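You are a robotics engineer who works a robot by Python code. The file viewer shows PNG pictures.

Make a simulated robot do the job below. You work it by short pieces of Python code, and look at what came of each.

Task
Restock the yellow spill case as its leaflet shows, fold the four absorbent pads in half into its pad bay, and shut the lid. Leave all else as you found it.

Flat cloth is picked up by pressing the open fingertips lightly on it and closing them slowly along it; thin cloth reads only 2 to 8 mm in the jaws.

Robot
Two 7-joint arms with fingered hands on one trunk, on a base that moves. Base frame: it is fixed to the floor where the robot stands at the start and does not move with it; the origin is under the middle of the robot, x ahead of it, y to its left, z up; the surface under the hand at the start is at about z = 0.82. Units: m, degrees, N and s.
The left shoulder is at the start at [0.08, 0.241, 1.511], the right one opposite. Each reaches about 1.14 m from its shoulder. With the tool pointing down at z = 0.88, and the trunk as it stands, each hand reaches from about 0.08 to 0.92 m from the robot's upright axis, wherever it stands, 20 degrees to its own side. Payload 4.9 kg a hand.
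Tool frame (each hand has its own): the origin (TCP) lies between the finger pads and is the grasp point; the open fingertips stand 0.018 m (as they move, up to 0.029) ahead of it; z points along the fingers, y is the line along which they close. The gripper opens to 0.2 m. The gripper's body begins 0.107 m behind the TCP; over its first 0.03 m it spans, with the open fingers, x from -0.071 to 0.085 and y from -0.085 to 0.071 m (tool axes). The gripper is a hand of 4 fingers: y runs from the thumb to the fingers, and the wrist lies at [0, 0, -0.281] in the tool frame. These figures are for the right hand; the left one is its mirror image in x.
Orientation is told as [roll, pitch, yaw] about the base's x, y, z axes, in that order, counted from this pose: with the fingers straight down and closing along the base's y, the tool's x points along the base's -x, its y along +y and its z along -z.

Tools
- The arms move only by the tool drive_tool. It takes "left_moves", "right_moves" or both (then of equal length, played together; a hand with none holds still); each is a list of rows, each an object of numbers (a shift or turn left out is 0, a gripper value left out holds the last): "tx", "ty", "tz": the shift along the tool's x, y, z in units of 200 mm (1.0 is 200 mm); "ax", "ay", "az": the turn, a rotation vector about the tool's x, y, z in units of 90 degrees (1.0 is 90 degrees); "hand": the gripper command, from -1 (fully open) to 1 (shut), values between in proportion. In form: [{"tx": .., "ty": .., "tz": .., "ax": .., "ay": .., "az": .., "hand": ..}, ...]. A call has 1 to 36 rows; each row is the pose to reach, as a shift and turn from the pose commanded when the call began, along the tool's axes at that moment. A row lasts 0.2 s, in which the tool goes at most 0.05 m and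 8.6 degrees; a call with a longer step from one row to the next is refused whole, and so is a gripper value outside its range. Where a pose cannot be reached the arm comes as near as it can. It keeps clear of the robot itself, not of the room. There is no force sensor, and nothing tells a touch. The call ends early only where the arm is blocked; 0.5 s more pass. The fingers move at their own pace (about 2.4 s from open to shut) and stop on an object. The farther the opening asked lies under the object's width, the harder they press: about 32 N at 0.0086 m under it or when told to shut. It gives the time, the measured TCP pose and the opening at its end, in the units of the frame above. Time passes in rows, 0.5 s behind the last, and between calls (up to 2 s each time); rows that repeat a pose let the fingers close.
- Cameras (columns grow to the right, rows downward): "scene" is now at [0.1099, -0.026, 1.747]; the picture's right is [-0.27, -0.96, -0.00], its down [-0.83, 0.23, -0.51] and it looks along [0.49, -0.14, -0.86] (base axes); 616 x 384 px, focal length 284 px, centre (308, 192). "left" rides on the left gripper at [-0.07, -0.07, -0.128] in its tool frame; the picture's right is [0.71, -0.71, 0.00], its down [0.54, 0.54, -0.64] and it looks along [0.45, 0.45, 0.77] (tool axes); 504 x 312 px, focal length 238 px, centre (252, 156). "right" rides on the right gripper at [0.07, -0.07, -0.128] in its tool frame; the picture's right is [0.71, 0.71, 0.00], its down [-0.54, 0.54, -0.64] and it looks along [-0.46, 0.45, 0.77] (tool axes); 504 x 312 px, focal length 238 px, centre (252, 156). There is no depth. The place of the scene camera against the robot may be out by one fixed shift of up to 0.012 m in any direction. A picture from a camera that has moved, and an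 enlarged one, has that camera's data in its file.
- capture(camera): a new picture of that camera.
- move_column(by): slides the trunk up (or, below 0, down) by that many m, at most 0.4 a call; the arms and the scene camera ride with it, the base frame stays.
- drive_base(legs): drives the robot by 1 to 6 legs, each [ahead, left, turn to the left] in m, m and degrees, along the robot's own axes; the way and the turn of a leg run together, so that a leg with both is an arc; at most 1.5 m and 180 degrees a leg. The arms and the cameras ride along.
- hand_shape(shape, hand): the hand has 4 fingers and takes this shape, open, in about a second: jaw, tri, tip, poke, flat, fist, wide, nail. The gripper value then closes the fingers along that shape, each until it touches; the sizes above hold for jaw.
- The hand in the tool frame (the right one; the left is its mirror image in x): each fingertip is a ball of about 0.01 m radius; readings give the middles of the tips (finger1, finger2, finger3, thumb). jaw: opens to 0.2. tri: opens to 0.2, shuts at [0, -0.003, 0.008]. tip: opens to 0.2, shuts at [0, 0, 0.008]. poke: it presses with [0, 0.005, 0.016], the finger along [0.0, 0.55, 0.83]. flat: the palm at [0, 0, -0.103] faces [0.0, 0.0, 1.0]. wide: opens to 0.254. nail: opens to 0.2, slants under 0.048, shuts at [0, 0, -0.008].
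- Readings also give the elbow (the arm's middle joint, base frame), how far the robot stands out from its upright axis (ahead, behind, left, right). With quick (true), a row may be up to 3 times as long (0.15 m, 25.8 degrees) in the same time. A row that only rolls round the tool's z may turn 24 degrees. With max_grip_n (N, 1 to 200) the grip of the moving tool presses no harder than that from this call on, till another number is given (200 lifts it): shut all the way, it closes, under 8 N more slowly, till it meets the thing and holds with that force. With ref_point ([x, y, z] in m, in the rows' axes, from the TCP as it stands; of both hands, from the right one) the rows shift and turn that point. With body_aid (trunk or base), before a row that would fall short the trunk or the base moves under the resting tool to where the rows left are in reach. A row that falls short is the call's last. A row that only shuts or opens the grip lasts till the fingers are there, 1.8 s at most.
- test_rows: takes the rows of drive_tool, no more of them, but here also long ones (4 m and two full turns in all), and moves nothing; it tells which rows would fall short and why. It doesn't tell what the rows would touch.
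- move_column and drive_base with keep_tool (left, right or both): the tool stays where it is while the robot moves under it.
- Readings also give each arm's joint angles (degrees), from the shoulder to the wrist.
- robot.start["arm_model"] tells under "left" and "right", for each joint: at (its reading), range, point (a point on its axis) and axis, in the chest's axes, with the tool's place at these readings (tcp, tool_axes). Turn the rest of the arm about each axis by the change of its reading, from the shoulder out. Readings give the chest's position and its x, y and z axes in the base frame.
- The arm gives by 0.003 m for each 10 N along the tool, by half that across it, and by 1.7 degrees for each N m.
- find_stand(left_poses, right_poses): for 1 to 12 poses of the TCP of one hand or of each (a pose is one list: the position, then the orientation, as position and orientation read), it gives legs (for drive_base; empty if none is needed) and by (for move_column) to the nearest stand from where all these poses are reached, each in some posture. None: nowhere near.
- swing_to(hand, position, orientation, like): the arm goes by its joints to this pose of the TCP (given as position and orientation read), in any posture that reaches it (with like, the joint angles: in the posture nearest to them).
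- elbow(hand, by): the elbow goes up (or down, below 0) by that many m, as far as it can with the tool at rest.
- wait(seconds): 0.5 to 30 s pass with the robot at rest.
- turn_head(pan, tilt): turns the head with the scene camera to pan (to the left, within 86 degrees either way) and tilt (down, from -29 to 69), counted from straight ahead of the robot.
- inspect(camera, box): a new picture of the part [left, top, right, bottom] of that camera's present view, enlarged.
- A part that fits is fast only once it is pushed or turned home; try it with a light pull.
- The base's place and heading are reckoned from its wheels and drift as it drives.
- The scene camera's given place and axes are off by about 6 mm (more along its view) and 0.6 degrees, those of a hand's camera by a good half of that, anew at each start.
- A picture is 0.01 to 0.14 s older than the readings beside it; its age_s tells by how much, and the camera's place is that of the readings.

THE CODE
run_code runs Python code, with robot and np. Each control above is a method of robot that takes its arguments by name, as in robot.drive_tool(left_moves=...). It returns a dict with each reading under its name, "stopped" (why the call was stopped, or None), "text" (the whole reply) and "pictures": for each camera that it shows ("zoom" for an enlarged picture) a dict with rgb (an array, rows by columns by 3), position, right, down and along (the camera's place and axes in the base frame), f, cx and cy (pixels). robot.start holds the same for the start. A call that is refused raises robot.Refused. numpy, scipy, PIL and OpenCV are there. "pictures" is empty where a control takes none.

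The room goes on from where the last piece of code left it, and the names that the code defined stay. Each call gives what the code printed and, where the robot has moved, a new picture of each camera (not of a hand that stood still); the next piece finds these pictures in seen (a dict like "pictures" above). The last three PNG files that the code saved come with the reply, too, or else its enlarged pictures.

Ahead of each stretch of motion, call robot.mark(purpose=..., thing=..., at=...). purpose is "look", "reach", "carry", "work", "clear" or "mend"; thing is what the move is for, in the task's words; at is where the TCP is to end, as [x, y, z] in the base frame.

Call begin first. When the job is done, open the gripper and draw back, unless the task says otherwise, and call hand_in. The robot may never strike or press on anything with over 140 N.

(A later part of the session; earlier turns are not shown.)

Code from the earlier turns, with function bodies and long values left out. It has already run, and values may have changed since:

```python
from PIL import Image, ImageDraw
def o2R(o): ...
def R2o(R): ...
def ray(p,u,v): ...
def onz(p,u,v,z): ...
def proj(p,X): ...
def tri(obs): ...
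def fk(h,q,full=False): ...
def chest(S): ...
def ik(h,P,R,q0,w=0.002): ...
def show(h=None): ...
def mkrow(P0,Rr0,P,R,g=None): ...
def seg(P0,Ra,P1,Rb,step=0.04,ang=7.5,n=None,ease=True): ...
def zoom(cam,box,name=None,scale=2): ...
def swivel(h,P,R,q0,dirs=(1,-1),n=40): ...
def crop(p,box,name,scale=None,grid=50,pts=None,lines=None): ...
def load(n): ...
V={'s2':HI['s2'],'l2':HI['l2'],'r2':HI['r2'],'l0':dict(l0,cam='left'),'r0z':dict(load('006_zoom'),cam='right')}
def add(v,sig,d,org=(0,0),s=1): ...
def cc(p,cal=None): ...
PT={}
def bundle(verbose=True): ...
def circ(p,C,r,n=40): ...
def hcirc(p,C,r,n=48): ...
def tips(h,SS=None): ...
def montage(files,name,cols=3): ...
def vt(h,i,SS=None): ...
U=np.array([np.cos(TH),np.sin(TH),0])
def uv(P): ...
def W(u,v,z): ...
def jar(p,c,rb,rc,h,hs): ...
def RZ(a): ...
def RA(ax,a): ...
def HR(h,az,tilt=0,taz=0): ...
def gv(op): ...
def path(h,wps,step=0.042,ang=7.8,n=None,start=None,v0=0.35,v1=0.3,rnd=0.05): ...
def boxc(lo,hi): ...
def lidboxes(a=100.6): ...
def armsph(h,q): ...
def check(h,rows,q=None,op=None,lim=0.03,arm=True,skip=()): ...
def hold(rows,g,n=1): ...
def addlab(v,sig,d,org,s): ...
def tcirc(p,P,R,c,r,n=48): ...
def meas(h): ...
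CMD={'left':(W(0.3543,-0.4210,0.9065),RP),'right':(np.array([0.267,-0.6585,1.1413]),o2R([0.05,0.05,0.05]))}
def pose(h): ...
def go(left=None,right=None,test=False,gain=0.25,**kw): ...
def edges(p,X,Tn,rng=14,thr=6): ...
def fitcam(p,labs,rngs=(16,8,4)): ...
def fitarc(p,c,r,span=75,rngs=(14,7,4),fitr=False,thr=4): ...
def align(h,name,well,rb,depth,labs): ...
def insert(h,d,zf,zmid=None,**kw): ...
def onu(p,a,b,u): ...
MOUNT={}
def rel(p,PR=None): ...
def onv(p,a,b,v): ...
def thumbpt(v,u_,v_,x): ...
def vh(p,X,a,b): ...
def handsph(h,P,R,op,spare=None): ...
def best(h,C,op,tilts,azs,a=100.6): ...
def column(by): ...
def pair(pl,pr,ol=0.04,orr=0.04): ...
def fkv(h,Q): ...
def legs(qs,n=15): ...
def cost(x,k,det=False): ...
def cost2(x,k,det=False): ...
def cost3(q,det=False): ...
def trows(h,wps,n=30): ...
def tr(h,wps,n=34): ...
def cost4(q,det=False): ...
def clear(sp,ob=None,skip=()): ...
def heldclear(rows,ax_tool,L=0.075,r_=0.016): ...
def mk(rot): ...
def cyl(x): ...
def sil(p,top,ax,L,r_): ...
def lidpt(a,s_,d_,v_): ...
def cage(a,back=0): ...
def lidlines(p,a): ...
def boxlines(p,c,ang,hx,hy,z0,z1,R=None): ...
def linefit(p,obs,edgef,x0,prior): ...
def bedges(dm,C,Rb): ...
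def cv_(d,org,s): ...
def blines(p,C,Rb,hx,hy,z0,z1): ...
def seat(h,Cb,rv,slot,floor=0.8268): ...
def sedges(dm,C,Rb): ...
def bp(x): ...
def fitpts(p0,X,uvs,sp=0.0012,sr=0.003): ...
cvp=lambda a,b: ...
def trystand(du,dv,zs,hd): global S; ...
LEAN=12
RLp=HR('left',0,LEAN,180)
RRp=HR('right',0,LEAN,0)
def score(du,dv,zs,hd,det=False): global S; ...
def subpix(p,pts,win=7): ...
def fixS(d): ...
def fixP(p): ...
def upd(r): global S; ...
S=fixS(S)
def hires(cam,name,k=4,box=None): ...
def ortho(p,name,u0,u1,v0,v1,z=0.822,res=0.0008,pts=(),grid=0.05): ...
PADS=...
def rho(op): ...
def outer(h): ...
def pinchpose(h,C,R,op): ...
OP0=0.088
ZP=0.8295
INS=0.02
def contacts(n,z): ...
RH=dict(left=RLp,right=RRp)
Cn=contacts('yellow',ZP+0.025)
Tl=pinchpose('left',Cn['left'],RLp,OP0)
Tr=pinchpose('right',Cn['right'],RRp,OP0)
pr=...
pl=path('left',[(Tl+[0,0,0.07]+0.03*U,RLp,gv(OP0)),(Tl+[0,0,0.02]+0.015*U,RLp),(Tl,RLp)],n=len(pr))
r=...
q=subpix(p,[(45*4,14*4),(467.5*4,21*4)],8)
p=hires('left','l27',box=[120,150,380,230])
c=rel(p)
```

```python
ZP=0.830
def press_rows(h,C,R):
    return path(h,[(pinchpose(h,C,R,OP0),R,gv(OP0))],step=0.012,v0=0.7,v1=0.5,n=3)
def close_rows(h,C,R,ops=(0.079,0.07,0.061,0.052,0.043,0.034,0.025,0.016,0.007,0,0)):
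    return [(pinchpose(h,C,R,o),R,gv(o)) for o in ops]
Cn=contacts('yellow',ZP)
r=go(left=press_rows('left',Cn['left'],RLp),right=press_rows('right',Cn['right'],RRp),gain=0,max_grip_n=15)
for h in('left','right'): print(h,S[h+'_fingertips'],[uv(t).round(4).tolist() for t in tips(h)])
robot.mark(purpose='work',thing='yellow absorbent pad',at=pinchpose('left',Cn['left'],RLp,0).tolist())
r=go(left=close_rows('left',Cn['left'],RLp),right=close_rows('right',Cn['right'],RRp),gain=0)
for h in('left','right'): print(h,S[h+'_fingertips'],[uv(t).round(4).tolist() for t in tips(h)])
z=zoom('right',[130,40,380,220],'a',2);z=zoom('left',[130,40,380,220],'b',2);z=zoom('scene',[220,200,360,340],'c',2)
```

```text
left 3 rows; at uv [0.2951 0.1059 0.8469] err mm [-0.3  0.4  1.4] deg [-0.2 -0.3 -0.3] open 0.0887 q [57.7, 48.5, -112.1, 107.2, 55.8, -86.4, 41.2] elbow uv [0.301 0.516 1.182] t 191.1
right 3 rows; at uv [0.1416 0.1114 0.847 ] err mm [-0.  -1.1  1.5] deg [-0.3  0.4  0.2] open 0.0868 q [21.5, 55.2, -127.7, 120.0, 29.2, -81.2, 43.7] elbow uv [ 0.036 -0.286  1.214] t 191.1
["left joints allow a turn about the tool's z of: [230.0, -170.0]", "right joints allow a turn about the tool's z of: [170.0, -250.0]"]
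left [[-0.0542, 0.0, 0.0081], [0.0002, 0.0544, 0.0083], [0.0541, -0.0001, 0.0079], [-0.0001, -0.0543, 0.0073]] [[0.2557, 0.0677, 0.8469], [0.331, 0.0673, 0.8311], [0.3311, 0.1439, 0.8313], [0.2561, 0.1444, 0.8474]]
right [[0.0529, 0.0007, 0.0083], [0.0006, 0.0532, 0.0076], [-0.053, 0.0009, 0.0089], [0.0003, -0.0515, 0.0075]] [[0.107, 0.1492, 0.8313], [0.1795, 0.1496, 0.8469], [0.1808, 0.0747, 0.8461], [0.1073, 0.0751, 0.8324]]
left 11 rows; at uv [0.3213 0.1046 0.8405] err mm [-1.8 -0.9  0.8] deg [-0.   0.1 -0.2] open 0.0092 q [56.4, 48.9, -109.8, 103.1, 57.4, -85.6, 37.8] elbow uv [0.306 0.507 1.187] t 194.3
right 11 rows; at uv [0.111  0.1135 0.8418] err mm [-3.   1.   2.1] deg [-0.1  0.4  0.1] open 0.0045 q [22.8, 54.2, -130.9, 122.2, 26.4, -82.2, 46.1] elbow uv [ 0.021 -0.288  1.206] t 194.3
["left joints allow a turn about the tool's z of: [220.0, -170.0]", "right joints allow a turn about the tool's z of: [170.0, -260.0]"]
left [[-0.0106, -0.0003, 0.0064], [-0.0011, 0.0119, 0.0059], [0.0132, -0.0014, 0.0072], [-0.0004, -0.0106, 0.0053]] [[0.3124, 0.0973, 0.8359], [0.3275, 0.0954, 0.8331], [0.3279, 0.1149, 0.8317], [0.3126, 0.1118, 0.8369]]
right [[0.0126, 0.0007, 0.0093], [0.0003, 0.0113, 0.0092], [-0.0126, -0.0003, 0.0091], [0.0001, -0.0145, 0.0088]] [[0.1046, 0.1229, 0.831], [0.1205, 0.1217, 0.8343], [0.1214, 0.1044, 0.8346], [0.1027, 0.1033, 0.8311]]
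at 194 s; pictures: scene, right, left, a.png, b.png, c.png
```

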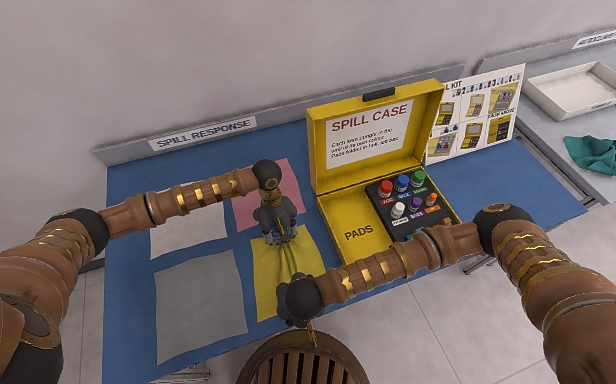

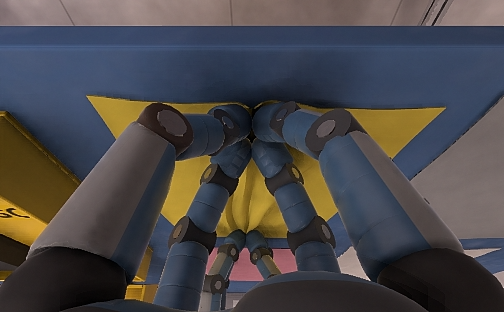

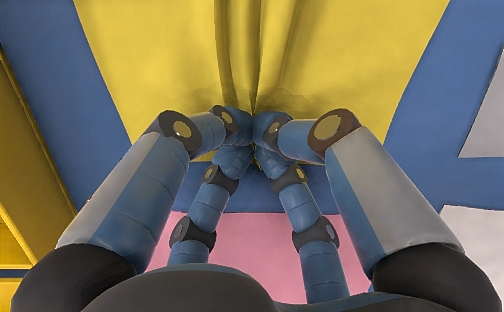

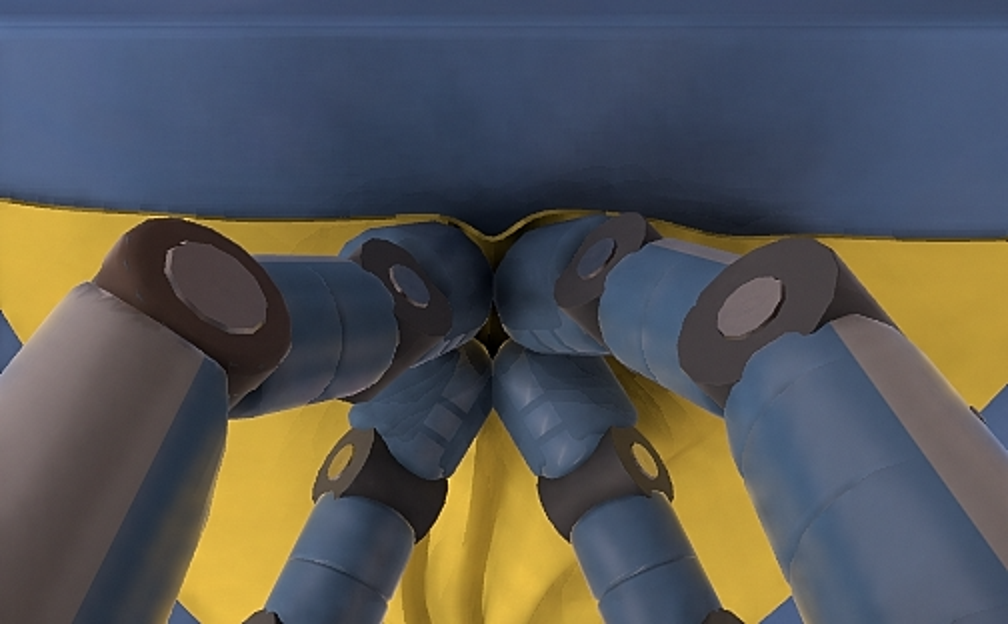

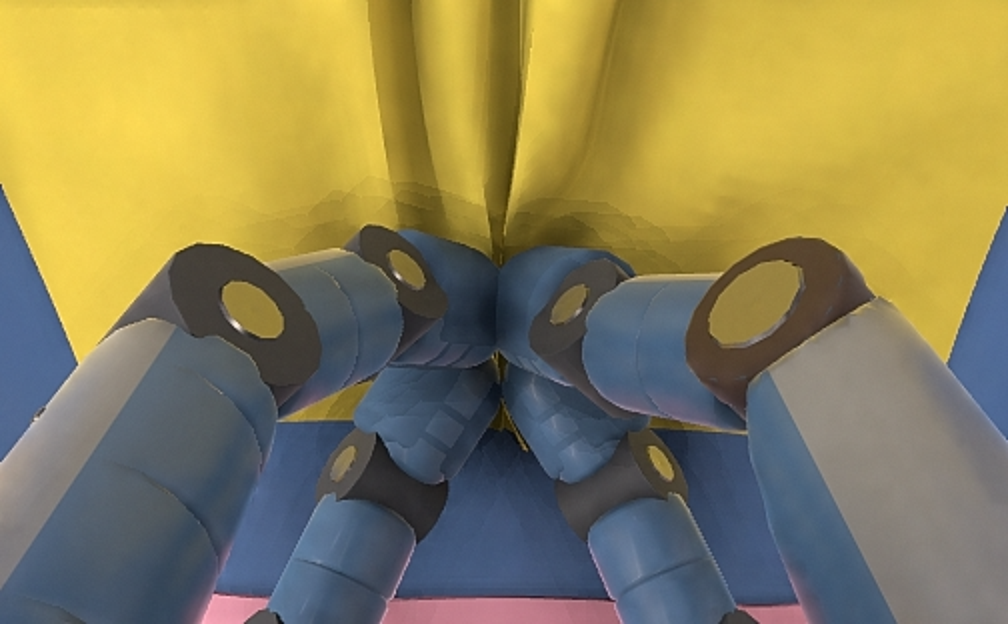

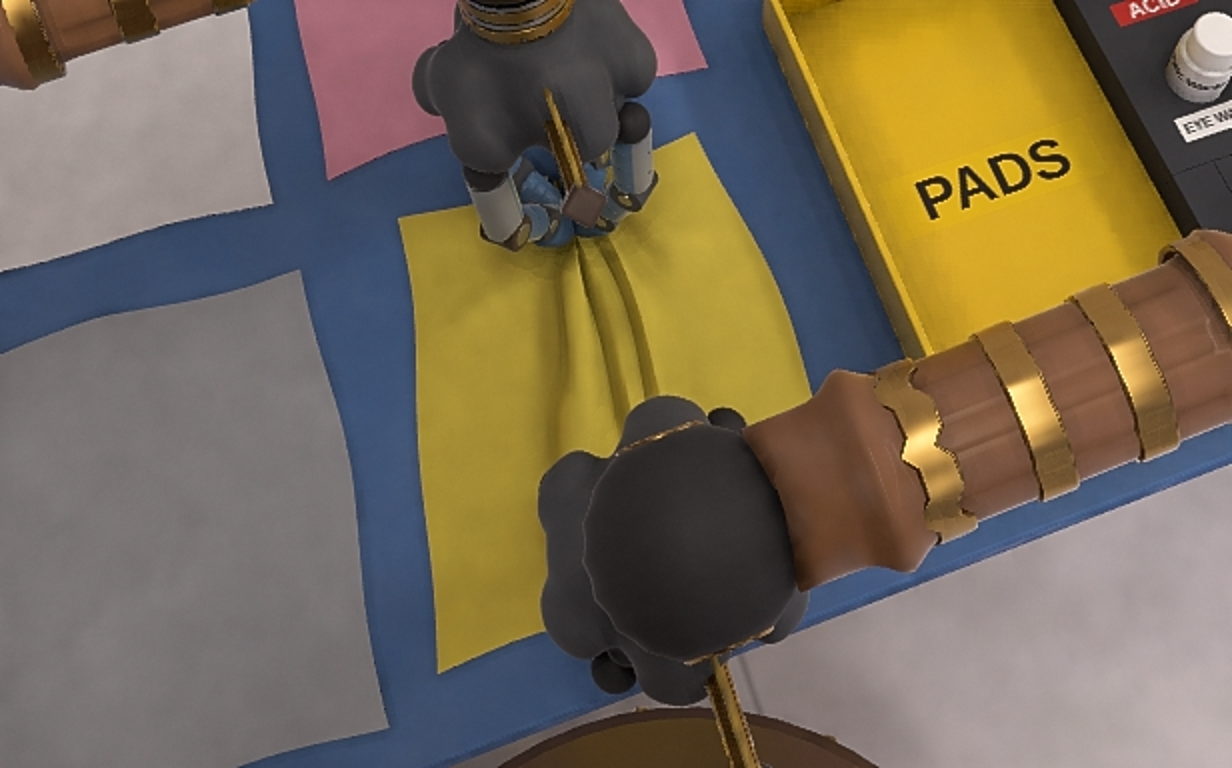

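```python
def both(wl,wr,**kw):
    a=path('left',wl,**kw);b=path('right',wr,**kw);n=max(len(a),len(b));kw.pop('n',None)
    return path('left',wl,n=n,**kw),path('right',wr,n=n,**kw)
def CP(u_,v_,z_,h,R=None): R=RH[h] if R is None else R;return (pinchpose(h,W(u_,v_,z_),R,0),R,1.0)
UL,UR=0.367,0.144
robot.mark(purpose='carry',thing='yellow absorbent pad',at=CP(UL,-0.21,0.84,'left')[0].tolist())
pl,pr=both([CP(0.330,0.1055,0.90,'left'),CP(0.335,0.09,0.955,'left'),CP(0.35,0.03,0.96,'left')],[CP(0.107,0.1125,0.90,'right'),CP(0.112,0.093,0.955,'right'),CP(0.127,0.03,0.96,'right')],step=0.022,rnd=0.03)
r=go(left=pl,right=pr)
for h in('left','right'): print(h,S[h+'_fingertips'])
z=zoom('right',[130,20,380,200],'a',2);z=zoom('left',[130,20,380,200],'b',2);z=zoom('scene',[230,190,390,330],'c',2)
```

```text
left 10 rows; at uv [0.342  0.0297 0.97  ] err mm [-1.  -0.3  0.3] deg [ 0.   0.2 -0.2] open 0.0001 q [43.4, 54.8, -94.3, 106.2, 66.9, -95.8, 45.8] elbow uv [0.362 0.447 1.232] t 196.9
right 10 rows; at uv [0.1336 0.0291 0.967 ] err mm [-0.4 -0.9 -2.7] deg [-0.2  0.2 -0. ] open 0.001 q [32.9, 66.3, -123.5, 137.4, 37.7, -86.5, 40.8] elbow uv [ 0.007 -0.369  1.291] t 196.9
["left joints allow a turn about the tool's z of: [220.0, -140.0]", "right joints allow a turn about the tool's z of: [190.0, -250.0]"]
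left [[-0.0088, 0.0024, 0.0096], [0.0008, 0.01, 0.0061], [0.0111, -0.0008, 0.0073], [0.0003, -0.0079, 0.0087]]
right [[0.0123, -0.0005, 0.0065], [0.0003, 0.0081, 0.0091], [-0.0098, 0.0002, 0.01], [-0.0006, -0.0092, 0.0072]]
at 197 s; pictures: scene, right, left, a.png, b.png, c.png
```

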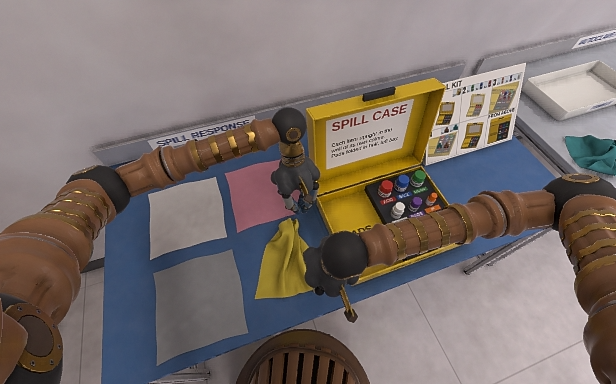

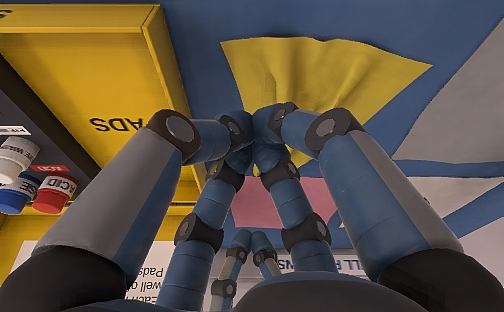

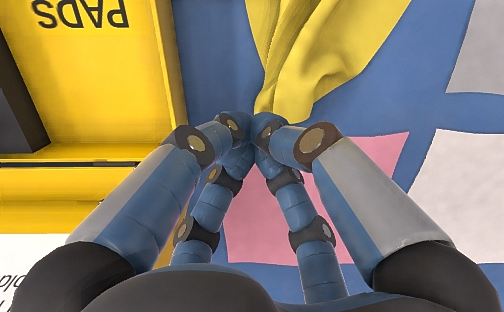

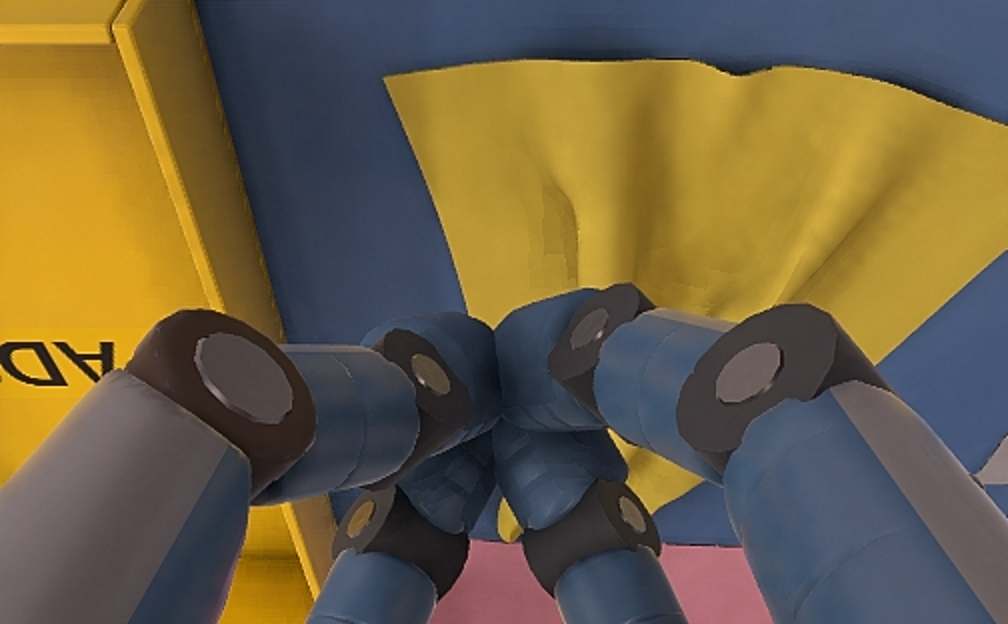

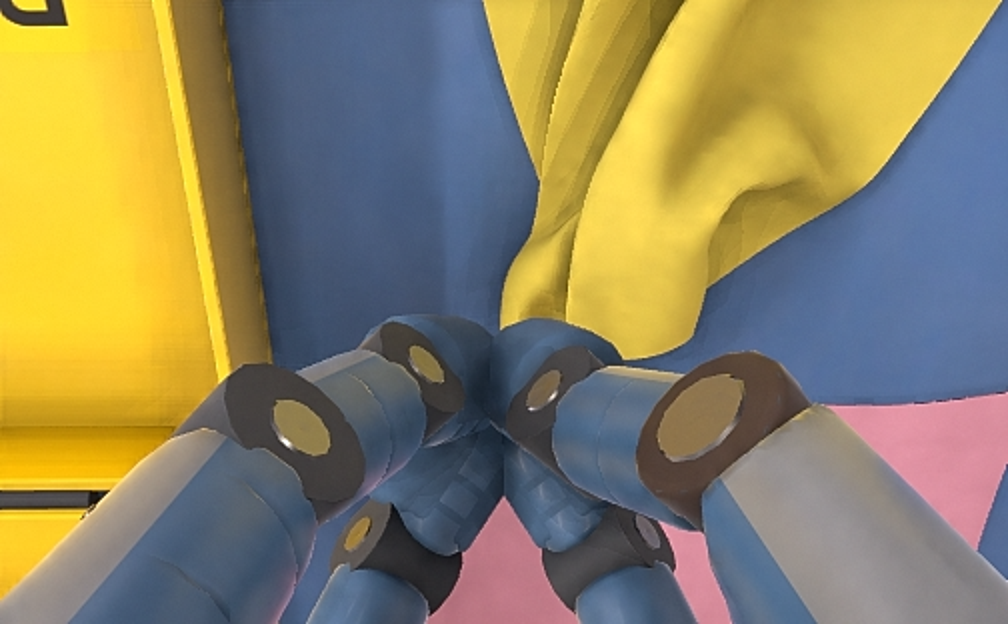

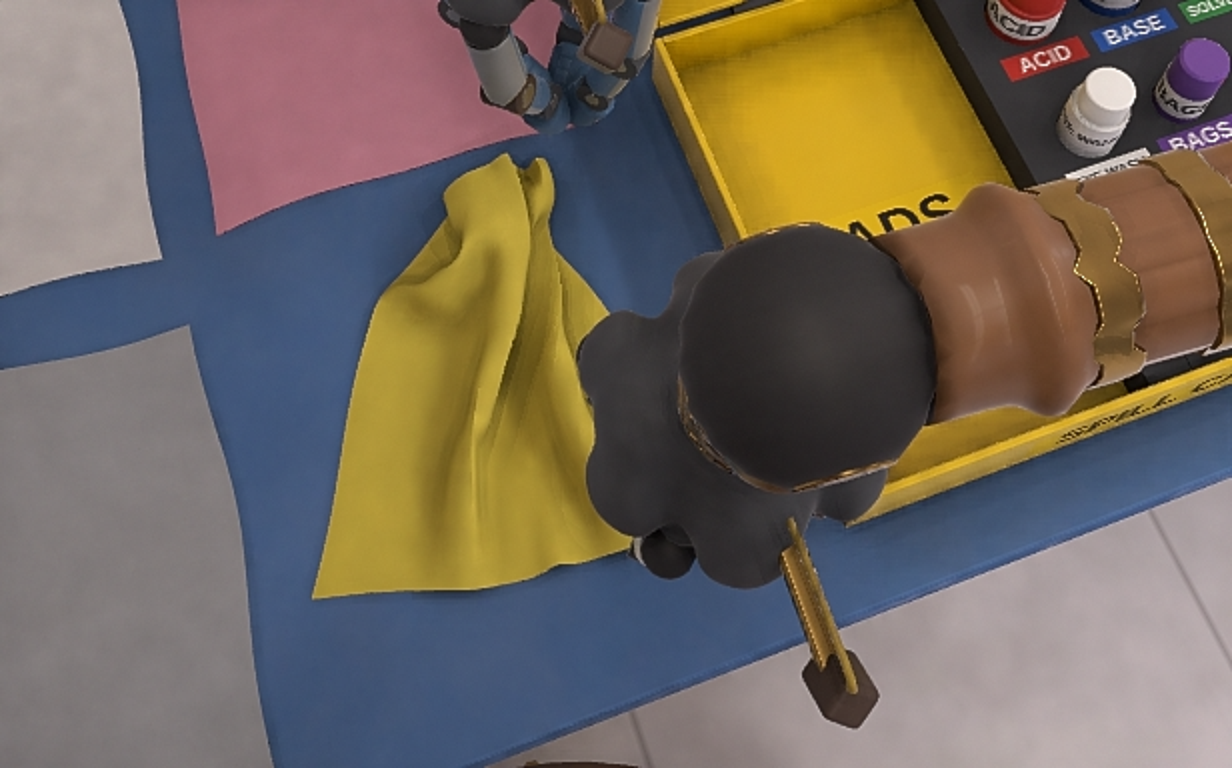

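```python
ps=hires('scene','s28',box=[200,170,420,350]);pl_=hires('left','l28',box=[200,0,504,160]);pr_=hires('right','r28',box=[190,0,504,200])
ortho(cc(ps),'t0',0.04,0.42,-0.06,0.28,res=0.0006);ortho(rel(pl_),'t1',0.04,0.42,-0.06,0.28,res=0.0006);ortho(rel(pr_),'t2',0.04,0.42,-0.06,0.28,res=0.0006);montage(['t0','t1','t2'],'a',3)
crop(V['s28'],[1000,830,1300,1230],'b',3,50);crop(V['l28'],[900,0,1700,560],'c',1.6,100)
```

```text
b origin 1000 830 scale 3
c origin 900 0 scale 1.6
at 197 s; pictures: a.png, b.png, c.png
```

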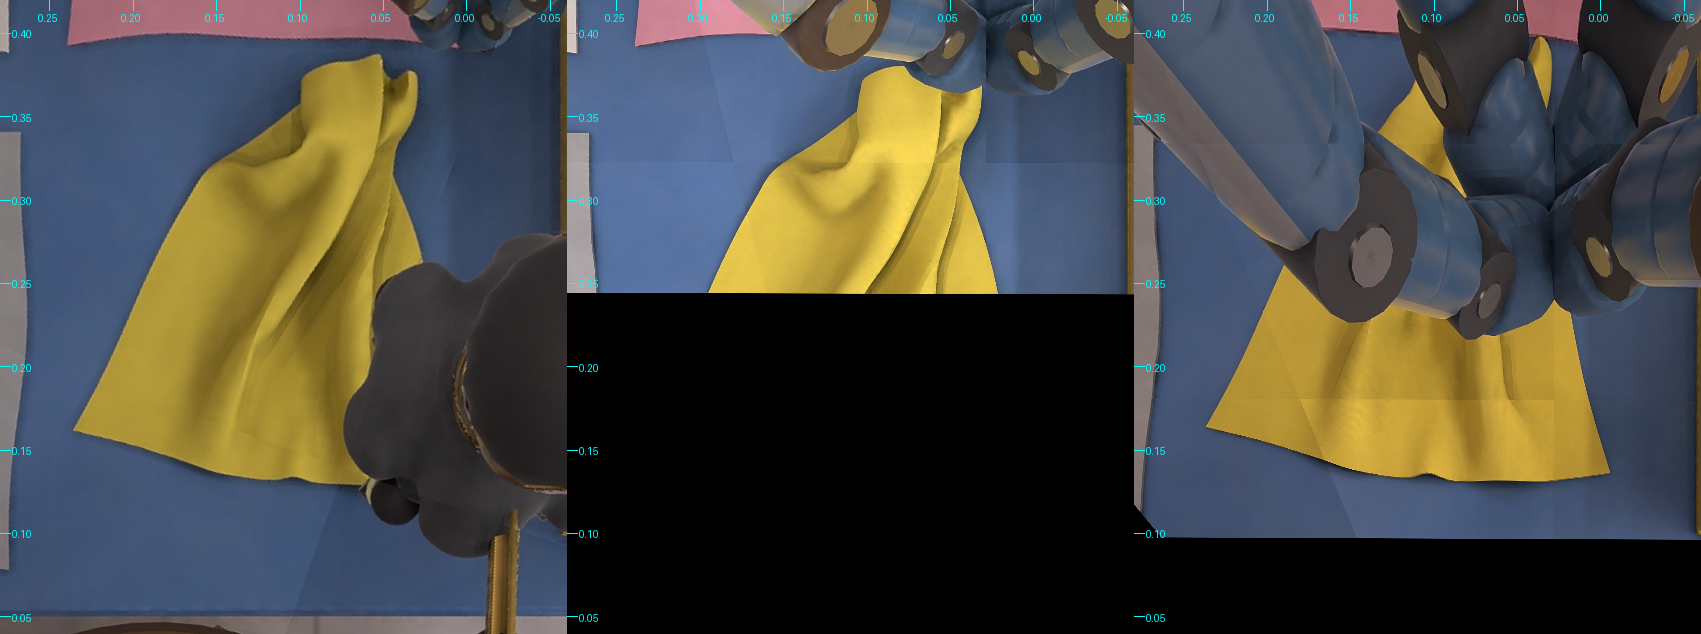

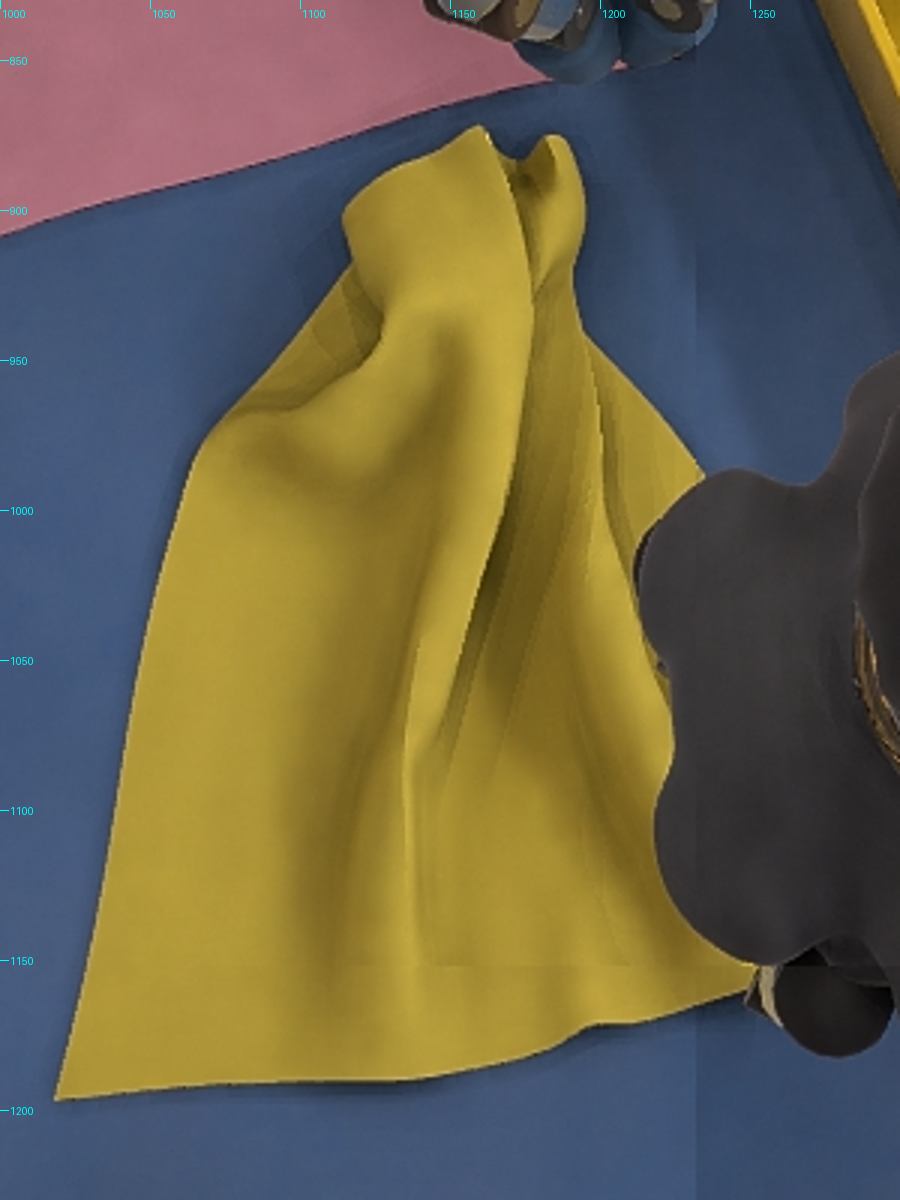

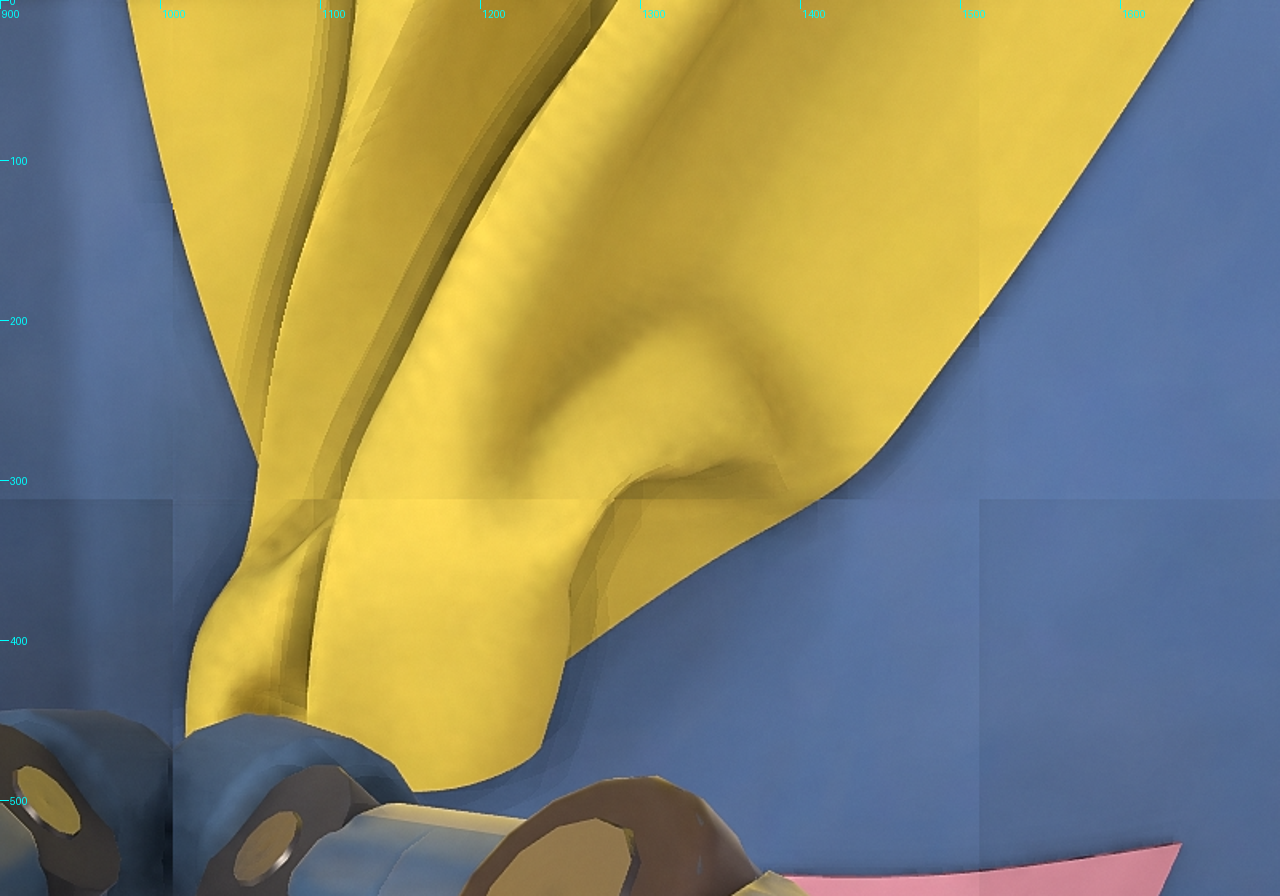

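```python
def rho(op): return op/2+0.0095
def camtcp(h):
    p=fixP(dict(robot.capture(camera=h)['pictures'][h],cam=h));R=pose(h)[1];return p['position']-R@MOUNT[h][0]
def settle(hs=('left','right'),gain=0.6):
    for h in hs:
        e=(camtcp(h)+meas(h)[0])/2-CMD[h][0];print(h,'cam-cmd',(uv(camtcp(h)-CMD[h][0])*1000).round(1),'read-cmd',(uv(meas(h)[0]-CMD[h][0])*1000).round(1));CMD[h]=(CMD[h][0]+gain*e,CMD[h][1])
settle()
LEAN=18
def RHY(h,yaw,lean=None): lean=LEAN if lean is None else lean;return HR(h,yaw,lean,yaw+(180 if h=='left' else 0))
def close2(h,C,R,op0,side,n=10,opf=0.006,comp=1.0):
    """C: point midway between the two outer tips at the start; side: unit vector toward the finger that stays"""
    out=[]
    for o in list(np.linspace(op0,opf,n+1)[1:])+[opf]:
        d=0.7071*(rho(op0)-rho(o));ou=R@outer(h);ou=np.r_[ou[:2],0]
        out.append((pinchpose(h,np.array(C)+np.array(side)*1.1*d-ou*d*(1-comp),R,o),R,gv(o)))
    return out
ZC=0.8318
RLy,RRy=RHY('left',-10),RHY('right',-6)
CL=W(0.352,0.046,0.836);CR=W(0.154,0.112,ZC-0.001);OPL,OPR=0.066,0.108
pl,pr=both([(pinchpose('left',CL+[0,0,0.07],RLy,OPL),RLy,gv(OPL)),(pinchpose('left',CL+[0,0,0.035],RLy,OPL),RLy)],[(pinchpose('right',CR+[0,0,0.07]-0.02*U,RRy,OPR),RRy,gv(OPR)),(pinchpose('right',CR+[0,0,0.02],RRy,OPR),RRy)],step=0.025,rnd=0.02)
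fl=[(pinchpose('left',CL,RLy,OPL),RLy,0)];fr=[(pinchpose('right',CR,RRy,OPR),RRy,0)]
check('left',pl+fl,op=OPL,skip=['table']);check('right',pr+fr,op=OPR,skip=['table']);pair(pl+fl,pr+fr,OPL,OPR)
r=go(left=pl,right=pr,test=True)
```

```text
left cam-cmd [-0.3 -1.1  0.1] read-cmd [-0.8 -0.2  0.3]
right cam-cmd [-0.1 -1.7 -1.2] read-cmd [-0.3 -0.7 -2. ]
left 10 rows; close: {'lid_L': (0.028, 0), 'cL': (0.028, 9)} ik err 0.0 q [  43.   50. -101.   93.   66.  -89.   28.] elbow [0.34 0.44 1.19]
right 10 rows; close: {} ik err 0.0 q [  21.   54. -125.  117.   24.  -82.   47.] elbow [ 0.03 -0.28  1.21]
arms apart (0.035, 8)
9 rows: every row is in reach
left fingertips at the last pose, as now bent (base frame): [[0.303, 0.093, 0.88], [0.317, 0.094, 0.88], [0.316, 0.108, 0.879], [0.303, 0.106, 0.881]]
right fingertips at the last pose, as now bent (base frame): [[0.166, 0.144, 0.863], [0.18, 0.142, 0.864], [0.183, 0.129, 0.865], [0.169, 0.129, 0.864]]
at 197 s; pictures: scene
```

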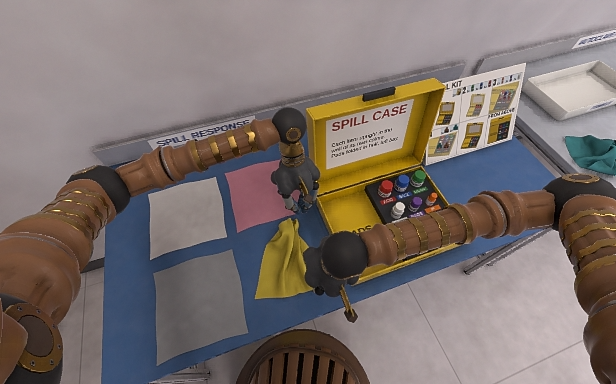

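```python
import inspect as _i
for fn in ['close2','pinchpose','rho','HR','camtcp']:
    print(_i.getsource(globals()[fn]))
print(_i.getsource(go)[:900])
print(S['left_fingertips'],S['right_fingertips'])
p=hires('scene','s_now')
print(p['rgb'].shape)
```

```text
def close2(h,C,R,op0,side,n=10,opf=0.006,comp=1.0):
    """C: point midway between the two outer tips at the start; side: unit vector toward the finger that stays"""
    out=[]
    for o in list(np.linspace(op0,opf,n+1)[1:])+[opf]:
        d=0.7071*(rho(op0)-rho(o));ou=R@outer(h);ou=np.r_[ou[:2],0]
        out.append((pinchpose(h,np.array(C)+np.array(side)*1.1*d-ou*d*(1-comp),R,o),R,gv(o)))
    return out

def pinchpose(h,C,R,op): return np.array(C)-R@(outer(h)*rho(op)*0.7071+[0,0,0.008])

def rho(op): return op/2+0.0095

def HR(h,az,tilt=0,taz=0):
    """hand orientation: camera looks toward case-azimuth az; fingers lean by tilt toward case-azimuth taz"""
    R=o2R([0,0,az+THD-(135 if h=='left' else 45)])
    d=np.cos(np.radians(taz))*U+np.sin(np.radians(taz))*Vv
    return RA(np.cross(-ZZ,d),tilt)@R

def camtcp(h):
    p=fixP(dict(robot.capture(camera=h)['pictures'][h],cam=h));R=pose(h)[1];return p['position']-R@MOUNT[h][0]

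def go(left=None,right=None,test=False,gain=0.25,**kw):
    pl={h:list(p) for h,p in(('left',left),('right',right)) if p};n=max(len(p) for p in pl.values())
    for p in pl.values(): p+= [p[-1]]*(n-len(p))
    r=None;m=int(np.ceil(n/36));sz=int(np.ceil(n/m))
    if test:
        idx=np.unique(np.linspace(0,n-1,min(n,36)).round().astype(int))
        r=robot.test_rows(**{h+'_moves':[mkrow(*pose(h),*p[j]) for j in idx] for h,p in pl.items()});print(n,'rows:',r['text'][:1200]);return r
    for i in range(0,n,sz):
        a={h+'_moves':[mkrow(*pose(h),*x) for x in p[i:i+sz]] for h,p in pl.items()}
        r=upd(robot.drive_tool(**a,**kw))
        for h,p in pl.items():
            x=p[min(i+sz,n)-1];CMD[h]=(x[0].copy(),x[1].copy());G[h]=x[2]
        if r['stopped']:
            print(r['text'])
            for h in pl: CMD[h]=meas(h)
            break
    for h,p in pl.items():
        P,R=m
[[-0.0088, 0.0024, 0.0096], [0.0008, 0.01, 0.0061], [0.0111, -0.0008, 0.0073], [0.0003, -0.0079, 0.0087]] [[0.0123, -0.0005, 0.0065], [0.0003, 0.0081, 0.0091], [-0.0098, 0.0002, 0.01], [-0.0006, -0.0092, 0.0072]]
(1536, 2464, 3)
at 197 s; pictures: 609_zoom.png, 610_zoom.png, 611_zoom.png
```

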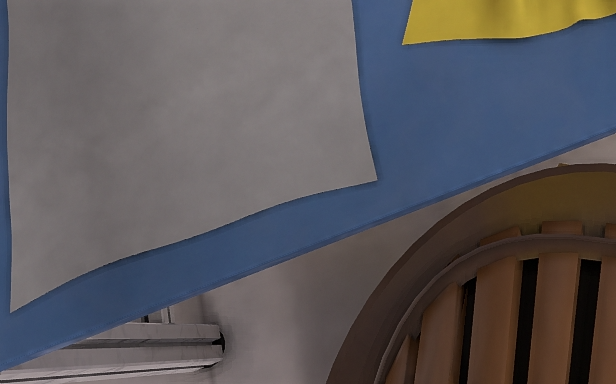

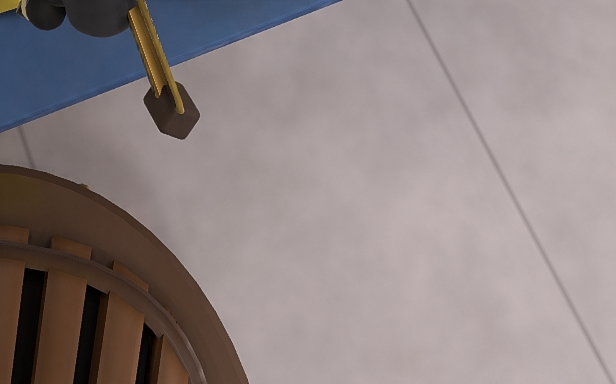

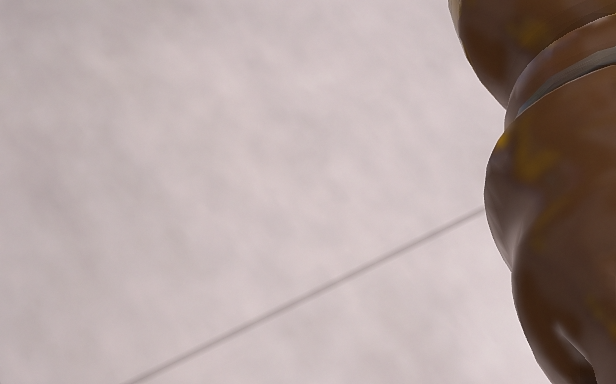

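```python
Image.fromarray(p['rgb']).resize((1540,960),Image.LANCZOS).save('sc.png')
_=ortho(cc(p),'or',0.03,0.72,-0.3,0.6,res=0.0008,pts=[(0.352,0.046),(0.154,0.112)])
a=hires('left','l_now',k=2);b=hires('right','r_now',k=2)
Image.fromarray(np.vstack([a['rgb'],b['rgb']])).save('hands.png')
```

```text
at 197 s; pictures: sc.png, or.png, hands.png
```

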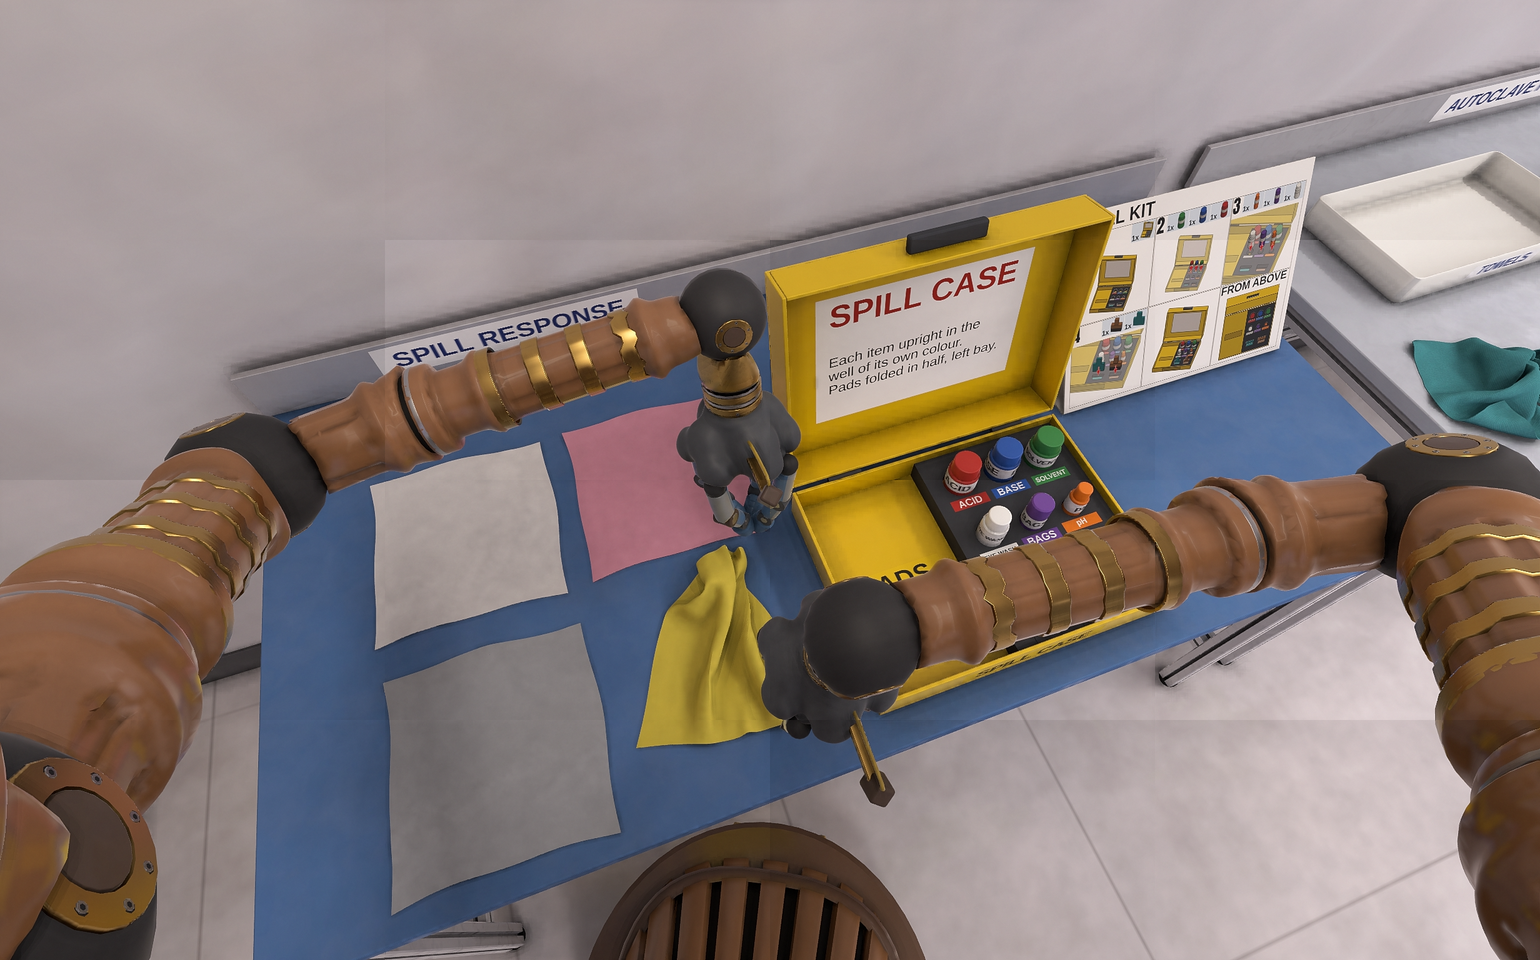

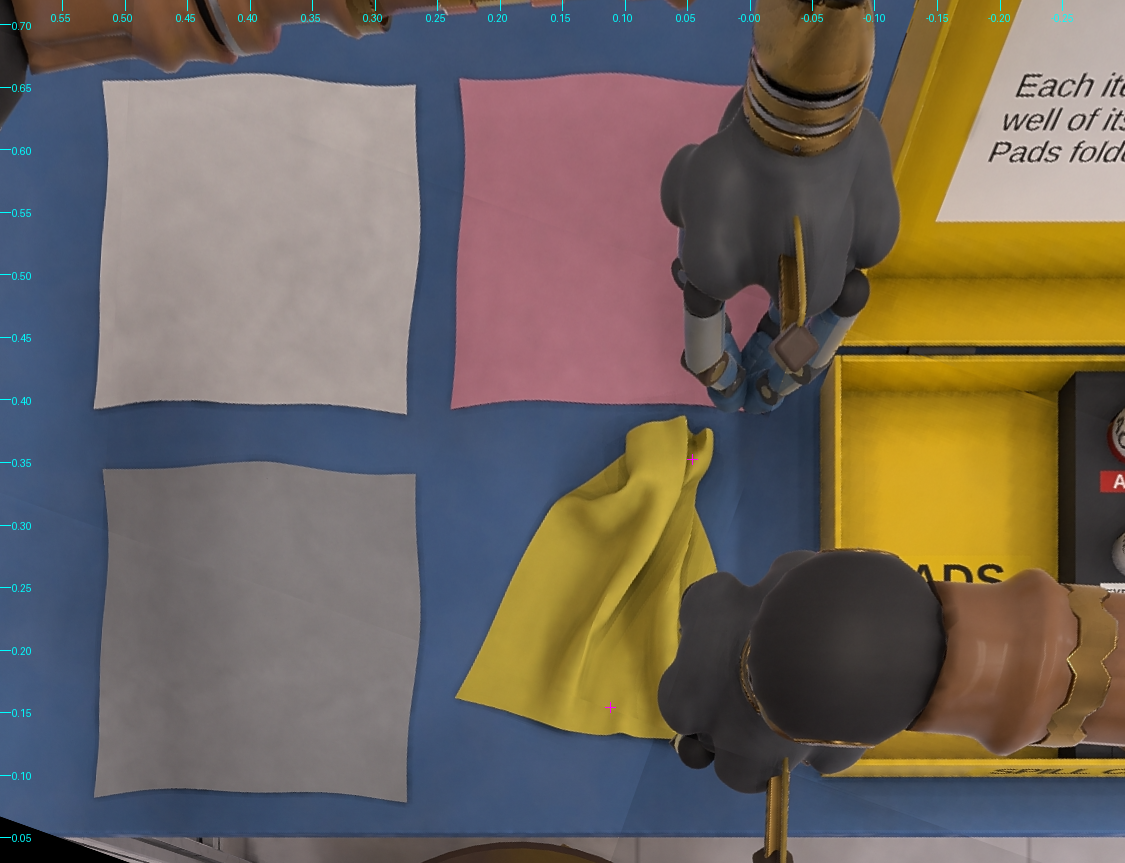

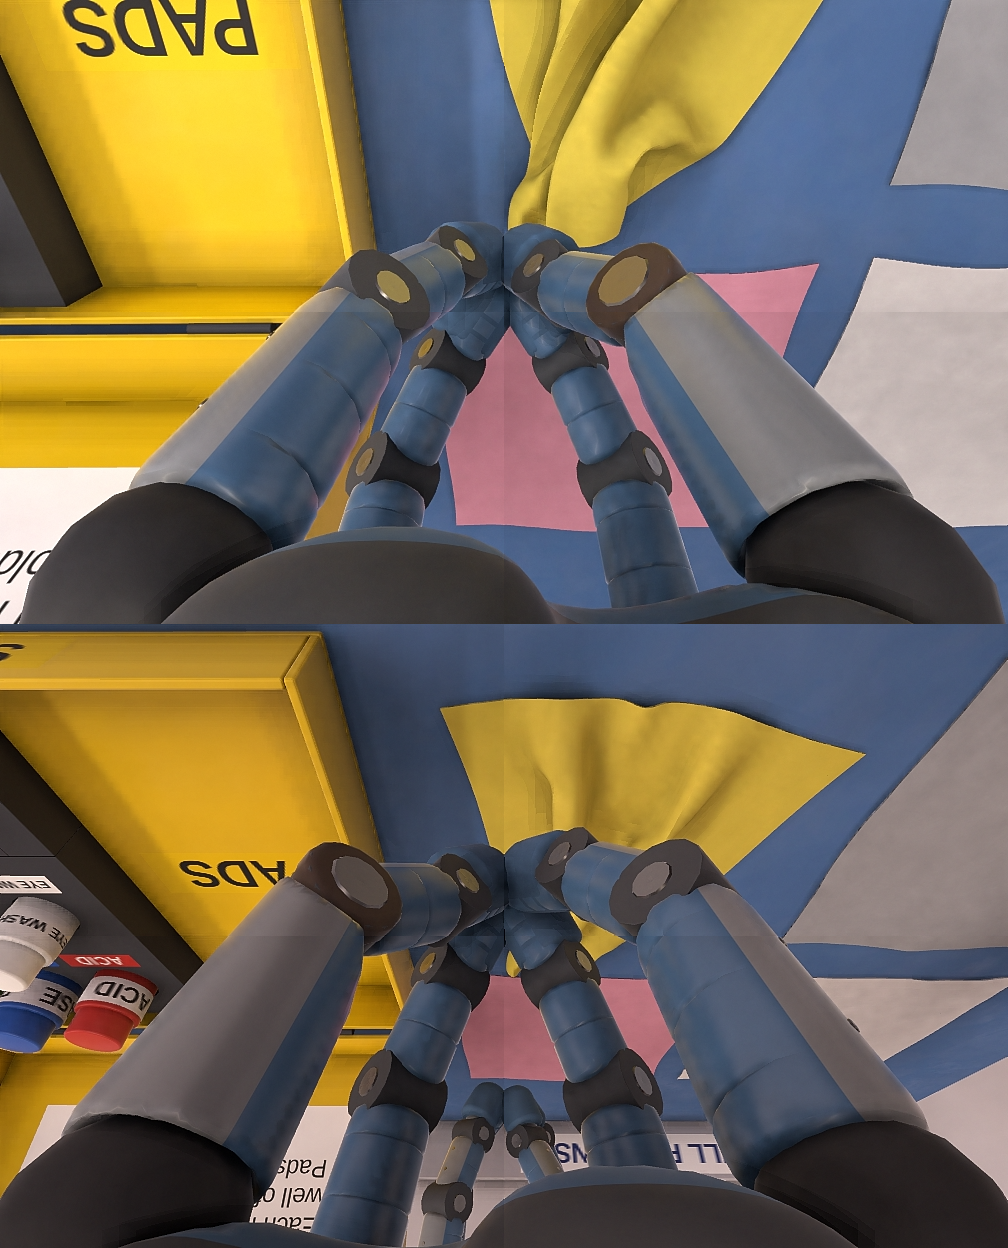

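```python
print(uv(pl[-1][0]),pl[-1][2],uv(pr[-1][0]),pr[-1][2],len(pl),len(pr))
robot.mark(purpose='mend',thing='yellow absorbent pad',at=[float(x) for x in pr[-1][0]])
r=go(left=pl,right=pr)
settle()
for h in('left','right'): print(h,[uv(t).round(4) for t in tips(h)])
a=hires('left','l_now',k=2);b=hires('right','r_now',k=2)
Image.fromarray(np.vstack([a['rgb'],b['rgb']])).save('hands.png')
```

```text
[0.3263 0.0505 0.8879] 0.33999999999999997 [0.194  0.1078 0.8723] -0.07999999999999985 9 9
left 9 rows; at uv [0.3258 0.0518 0.8885] err mm [-0.5  1.2  0.6] deg [-0. -0. -0.] open 0.0647 q [44.4, 51.4, -100.3, 97.7, 67.6, -91.4, 30.1] elbow uv [0.343 0.446 1.208] t 199.3
right 9 rows; at uv [0.1923 0.1084 0.872 ] err mm [-1.7  0.6 -0.3] deg [-0.3 -0.1 -0.4] open 0.1072 q [20.6, 54.9, -123.6, 119.7, 24.9, -84.8, 48.2] elbow uv [ 0.036 -0.283  1.216] t 199.3
["left joints allow a turn about the tool's z of: [200.0, -160.0]", "right joints allow a turn about the tool's z of: [170.0, -260.0]"]
left cam-cmd [-0.5  1.6  0.3] read-cmd [-0.4  0.9  0.5]
right cam-cmd [-0.5 -0.9  0.1] read-cmd [-1.3  0.4 -0.2]
left [array([0.2897, 0.0276, 0.8899]), array([0.3463, 0.0176, 0.8706]), array([0.3568, 0.0775, 0.8702]), array([0.3003, 0.087 , 0.8908])]
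right [array([0.1575, 0.1567, 0.8505]), array([0.2411, 0.1483, 0.8784]), array([0.2317, 0.0592, 0.8784]), array([0.1481, 0.0676, 0.8492])]
at 199 s; pictures: scene, right, left, hands.png
```

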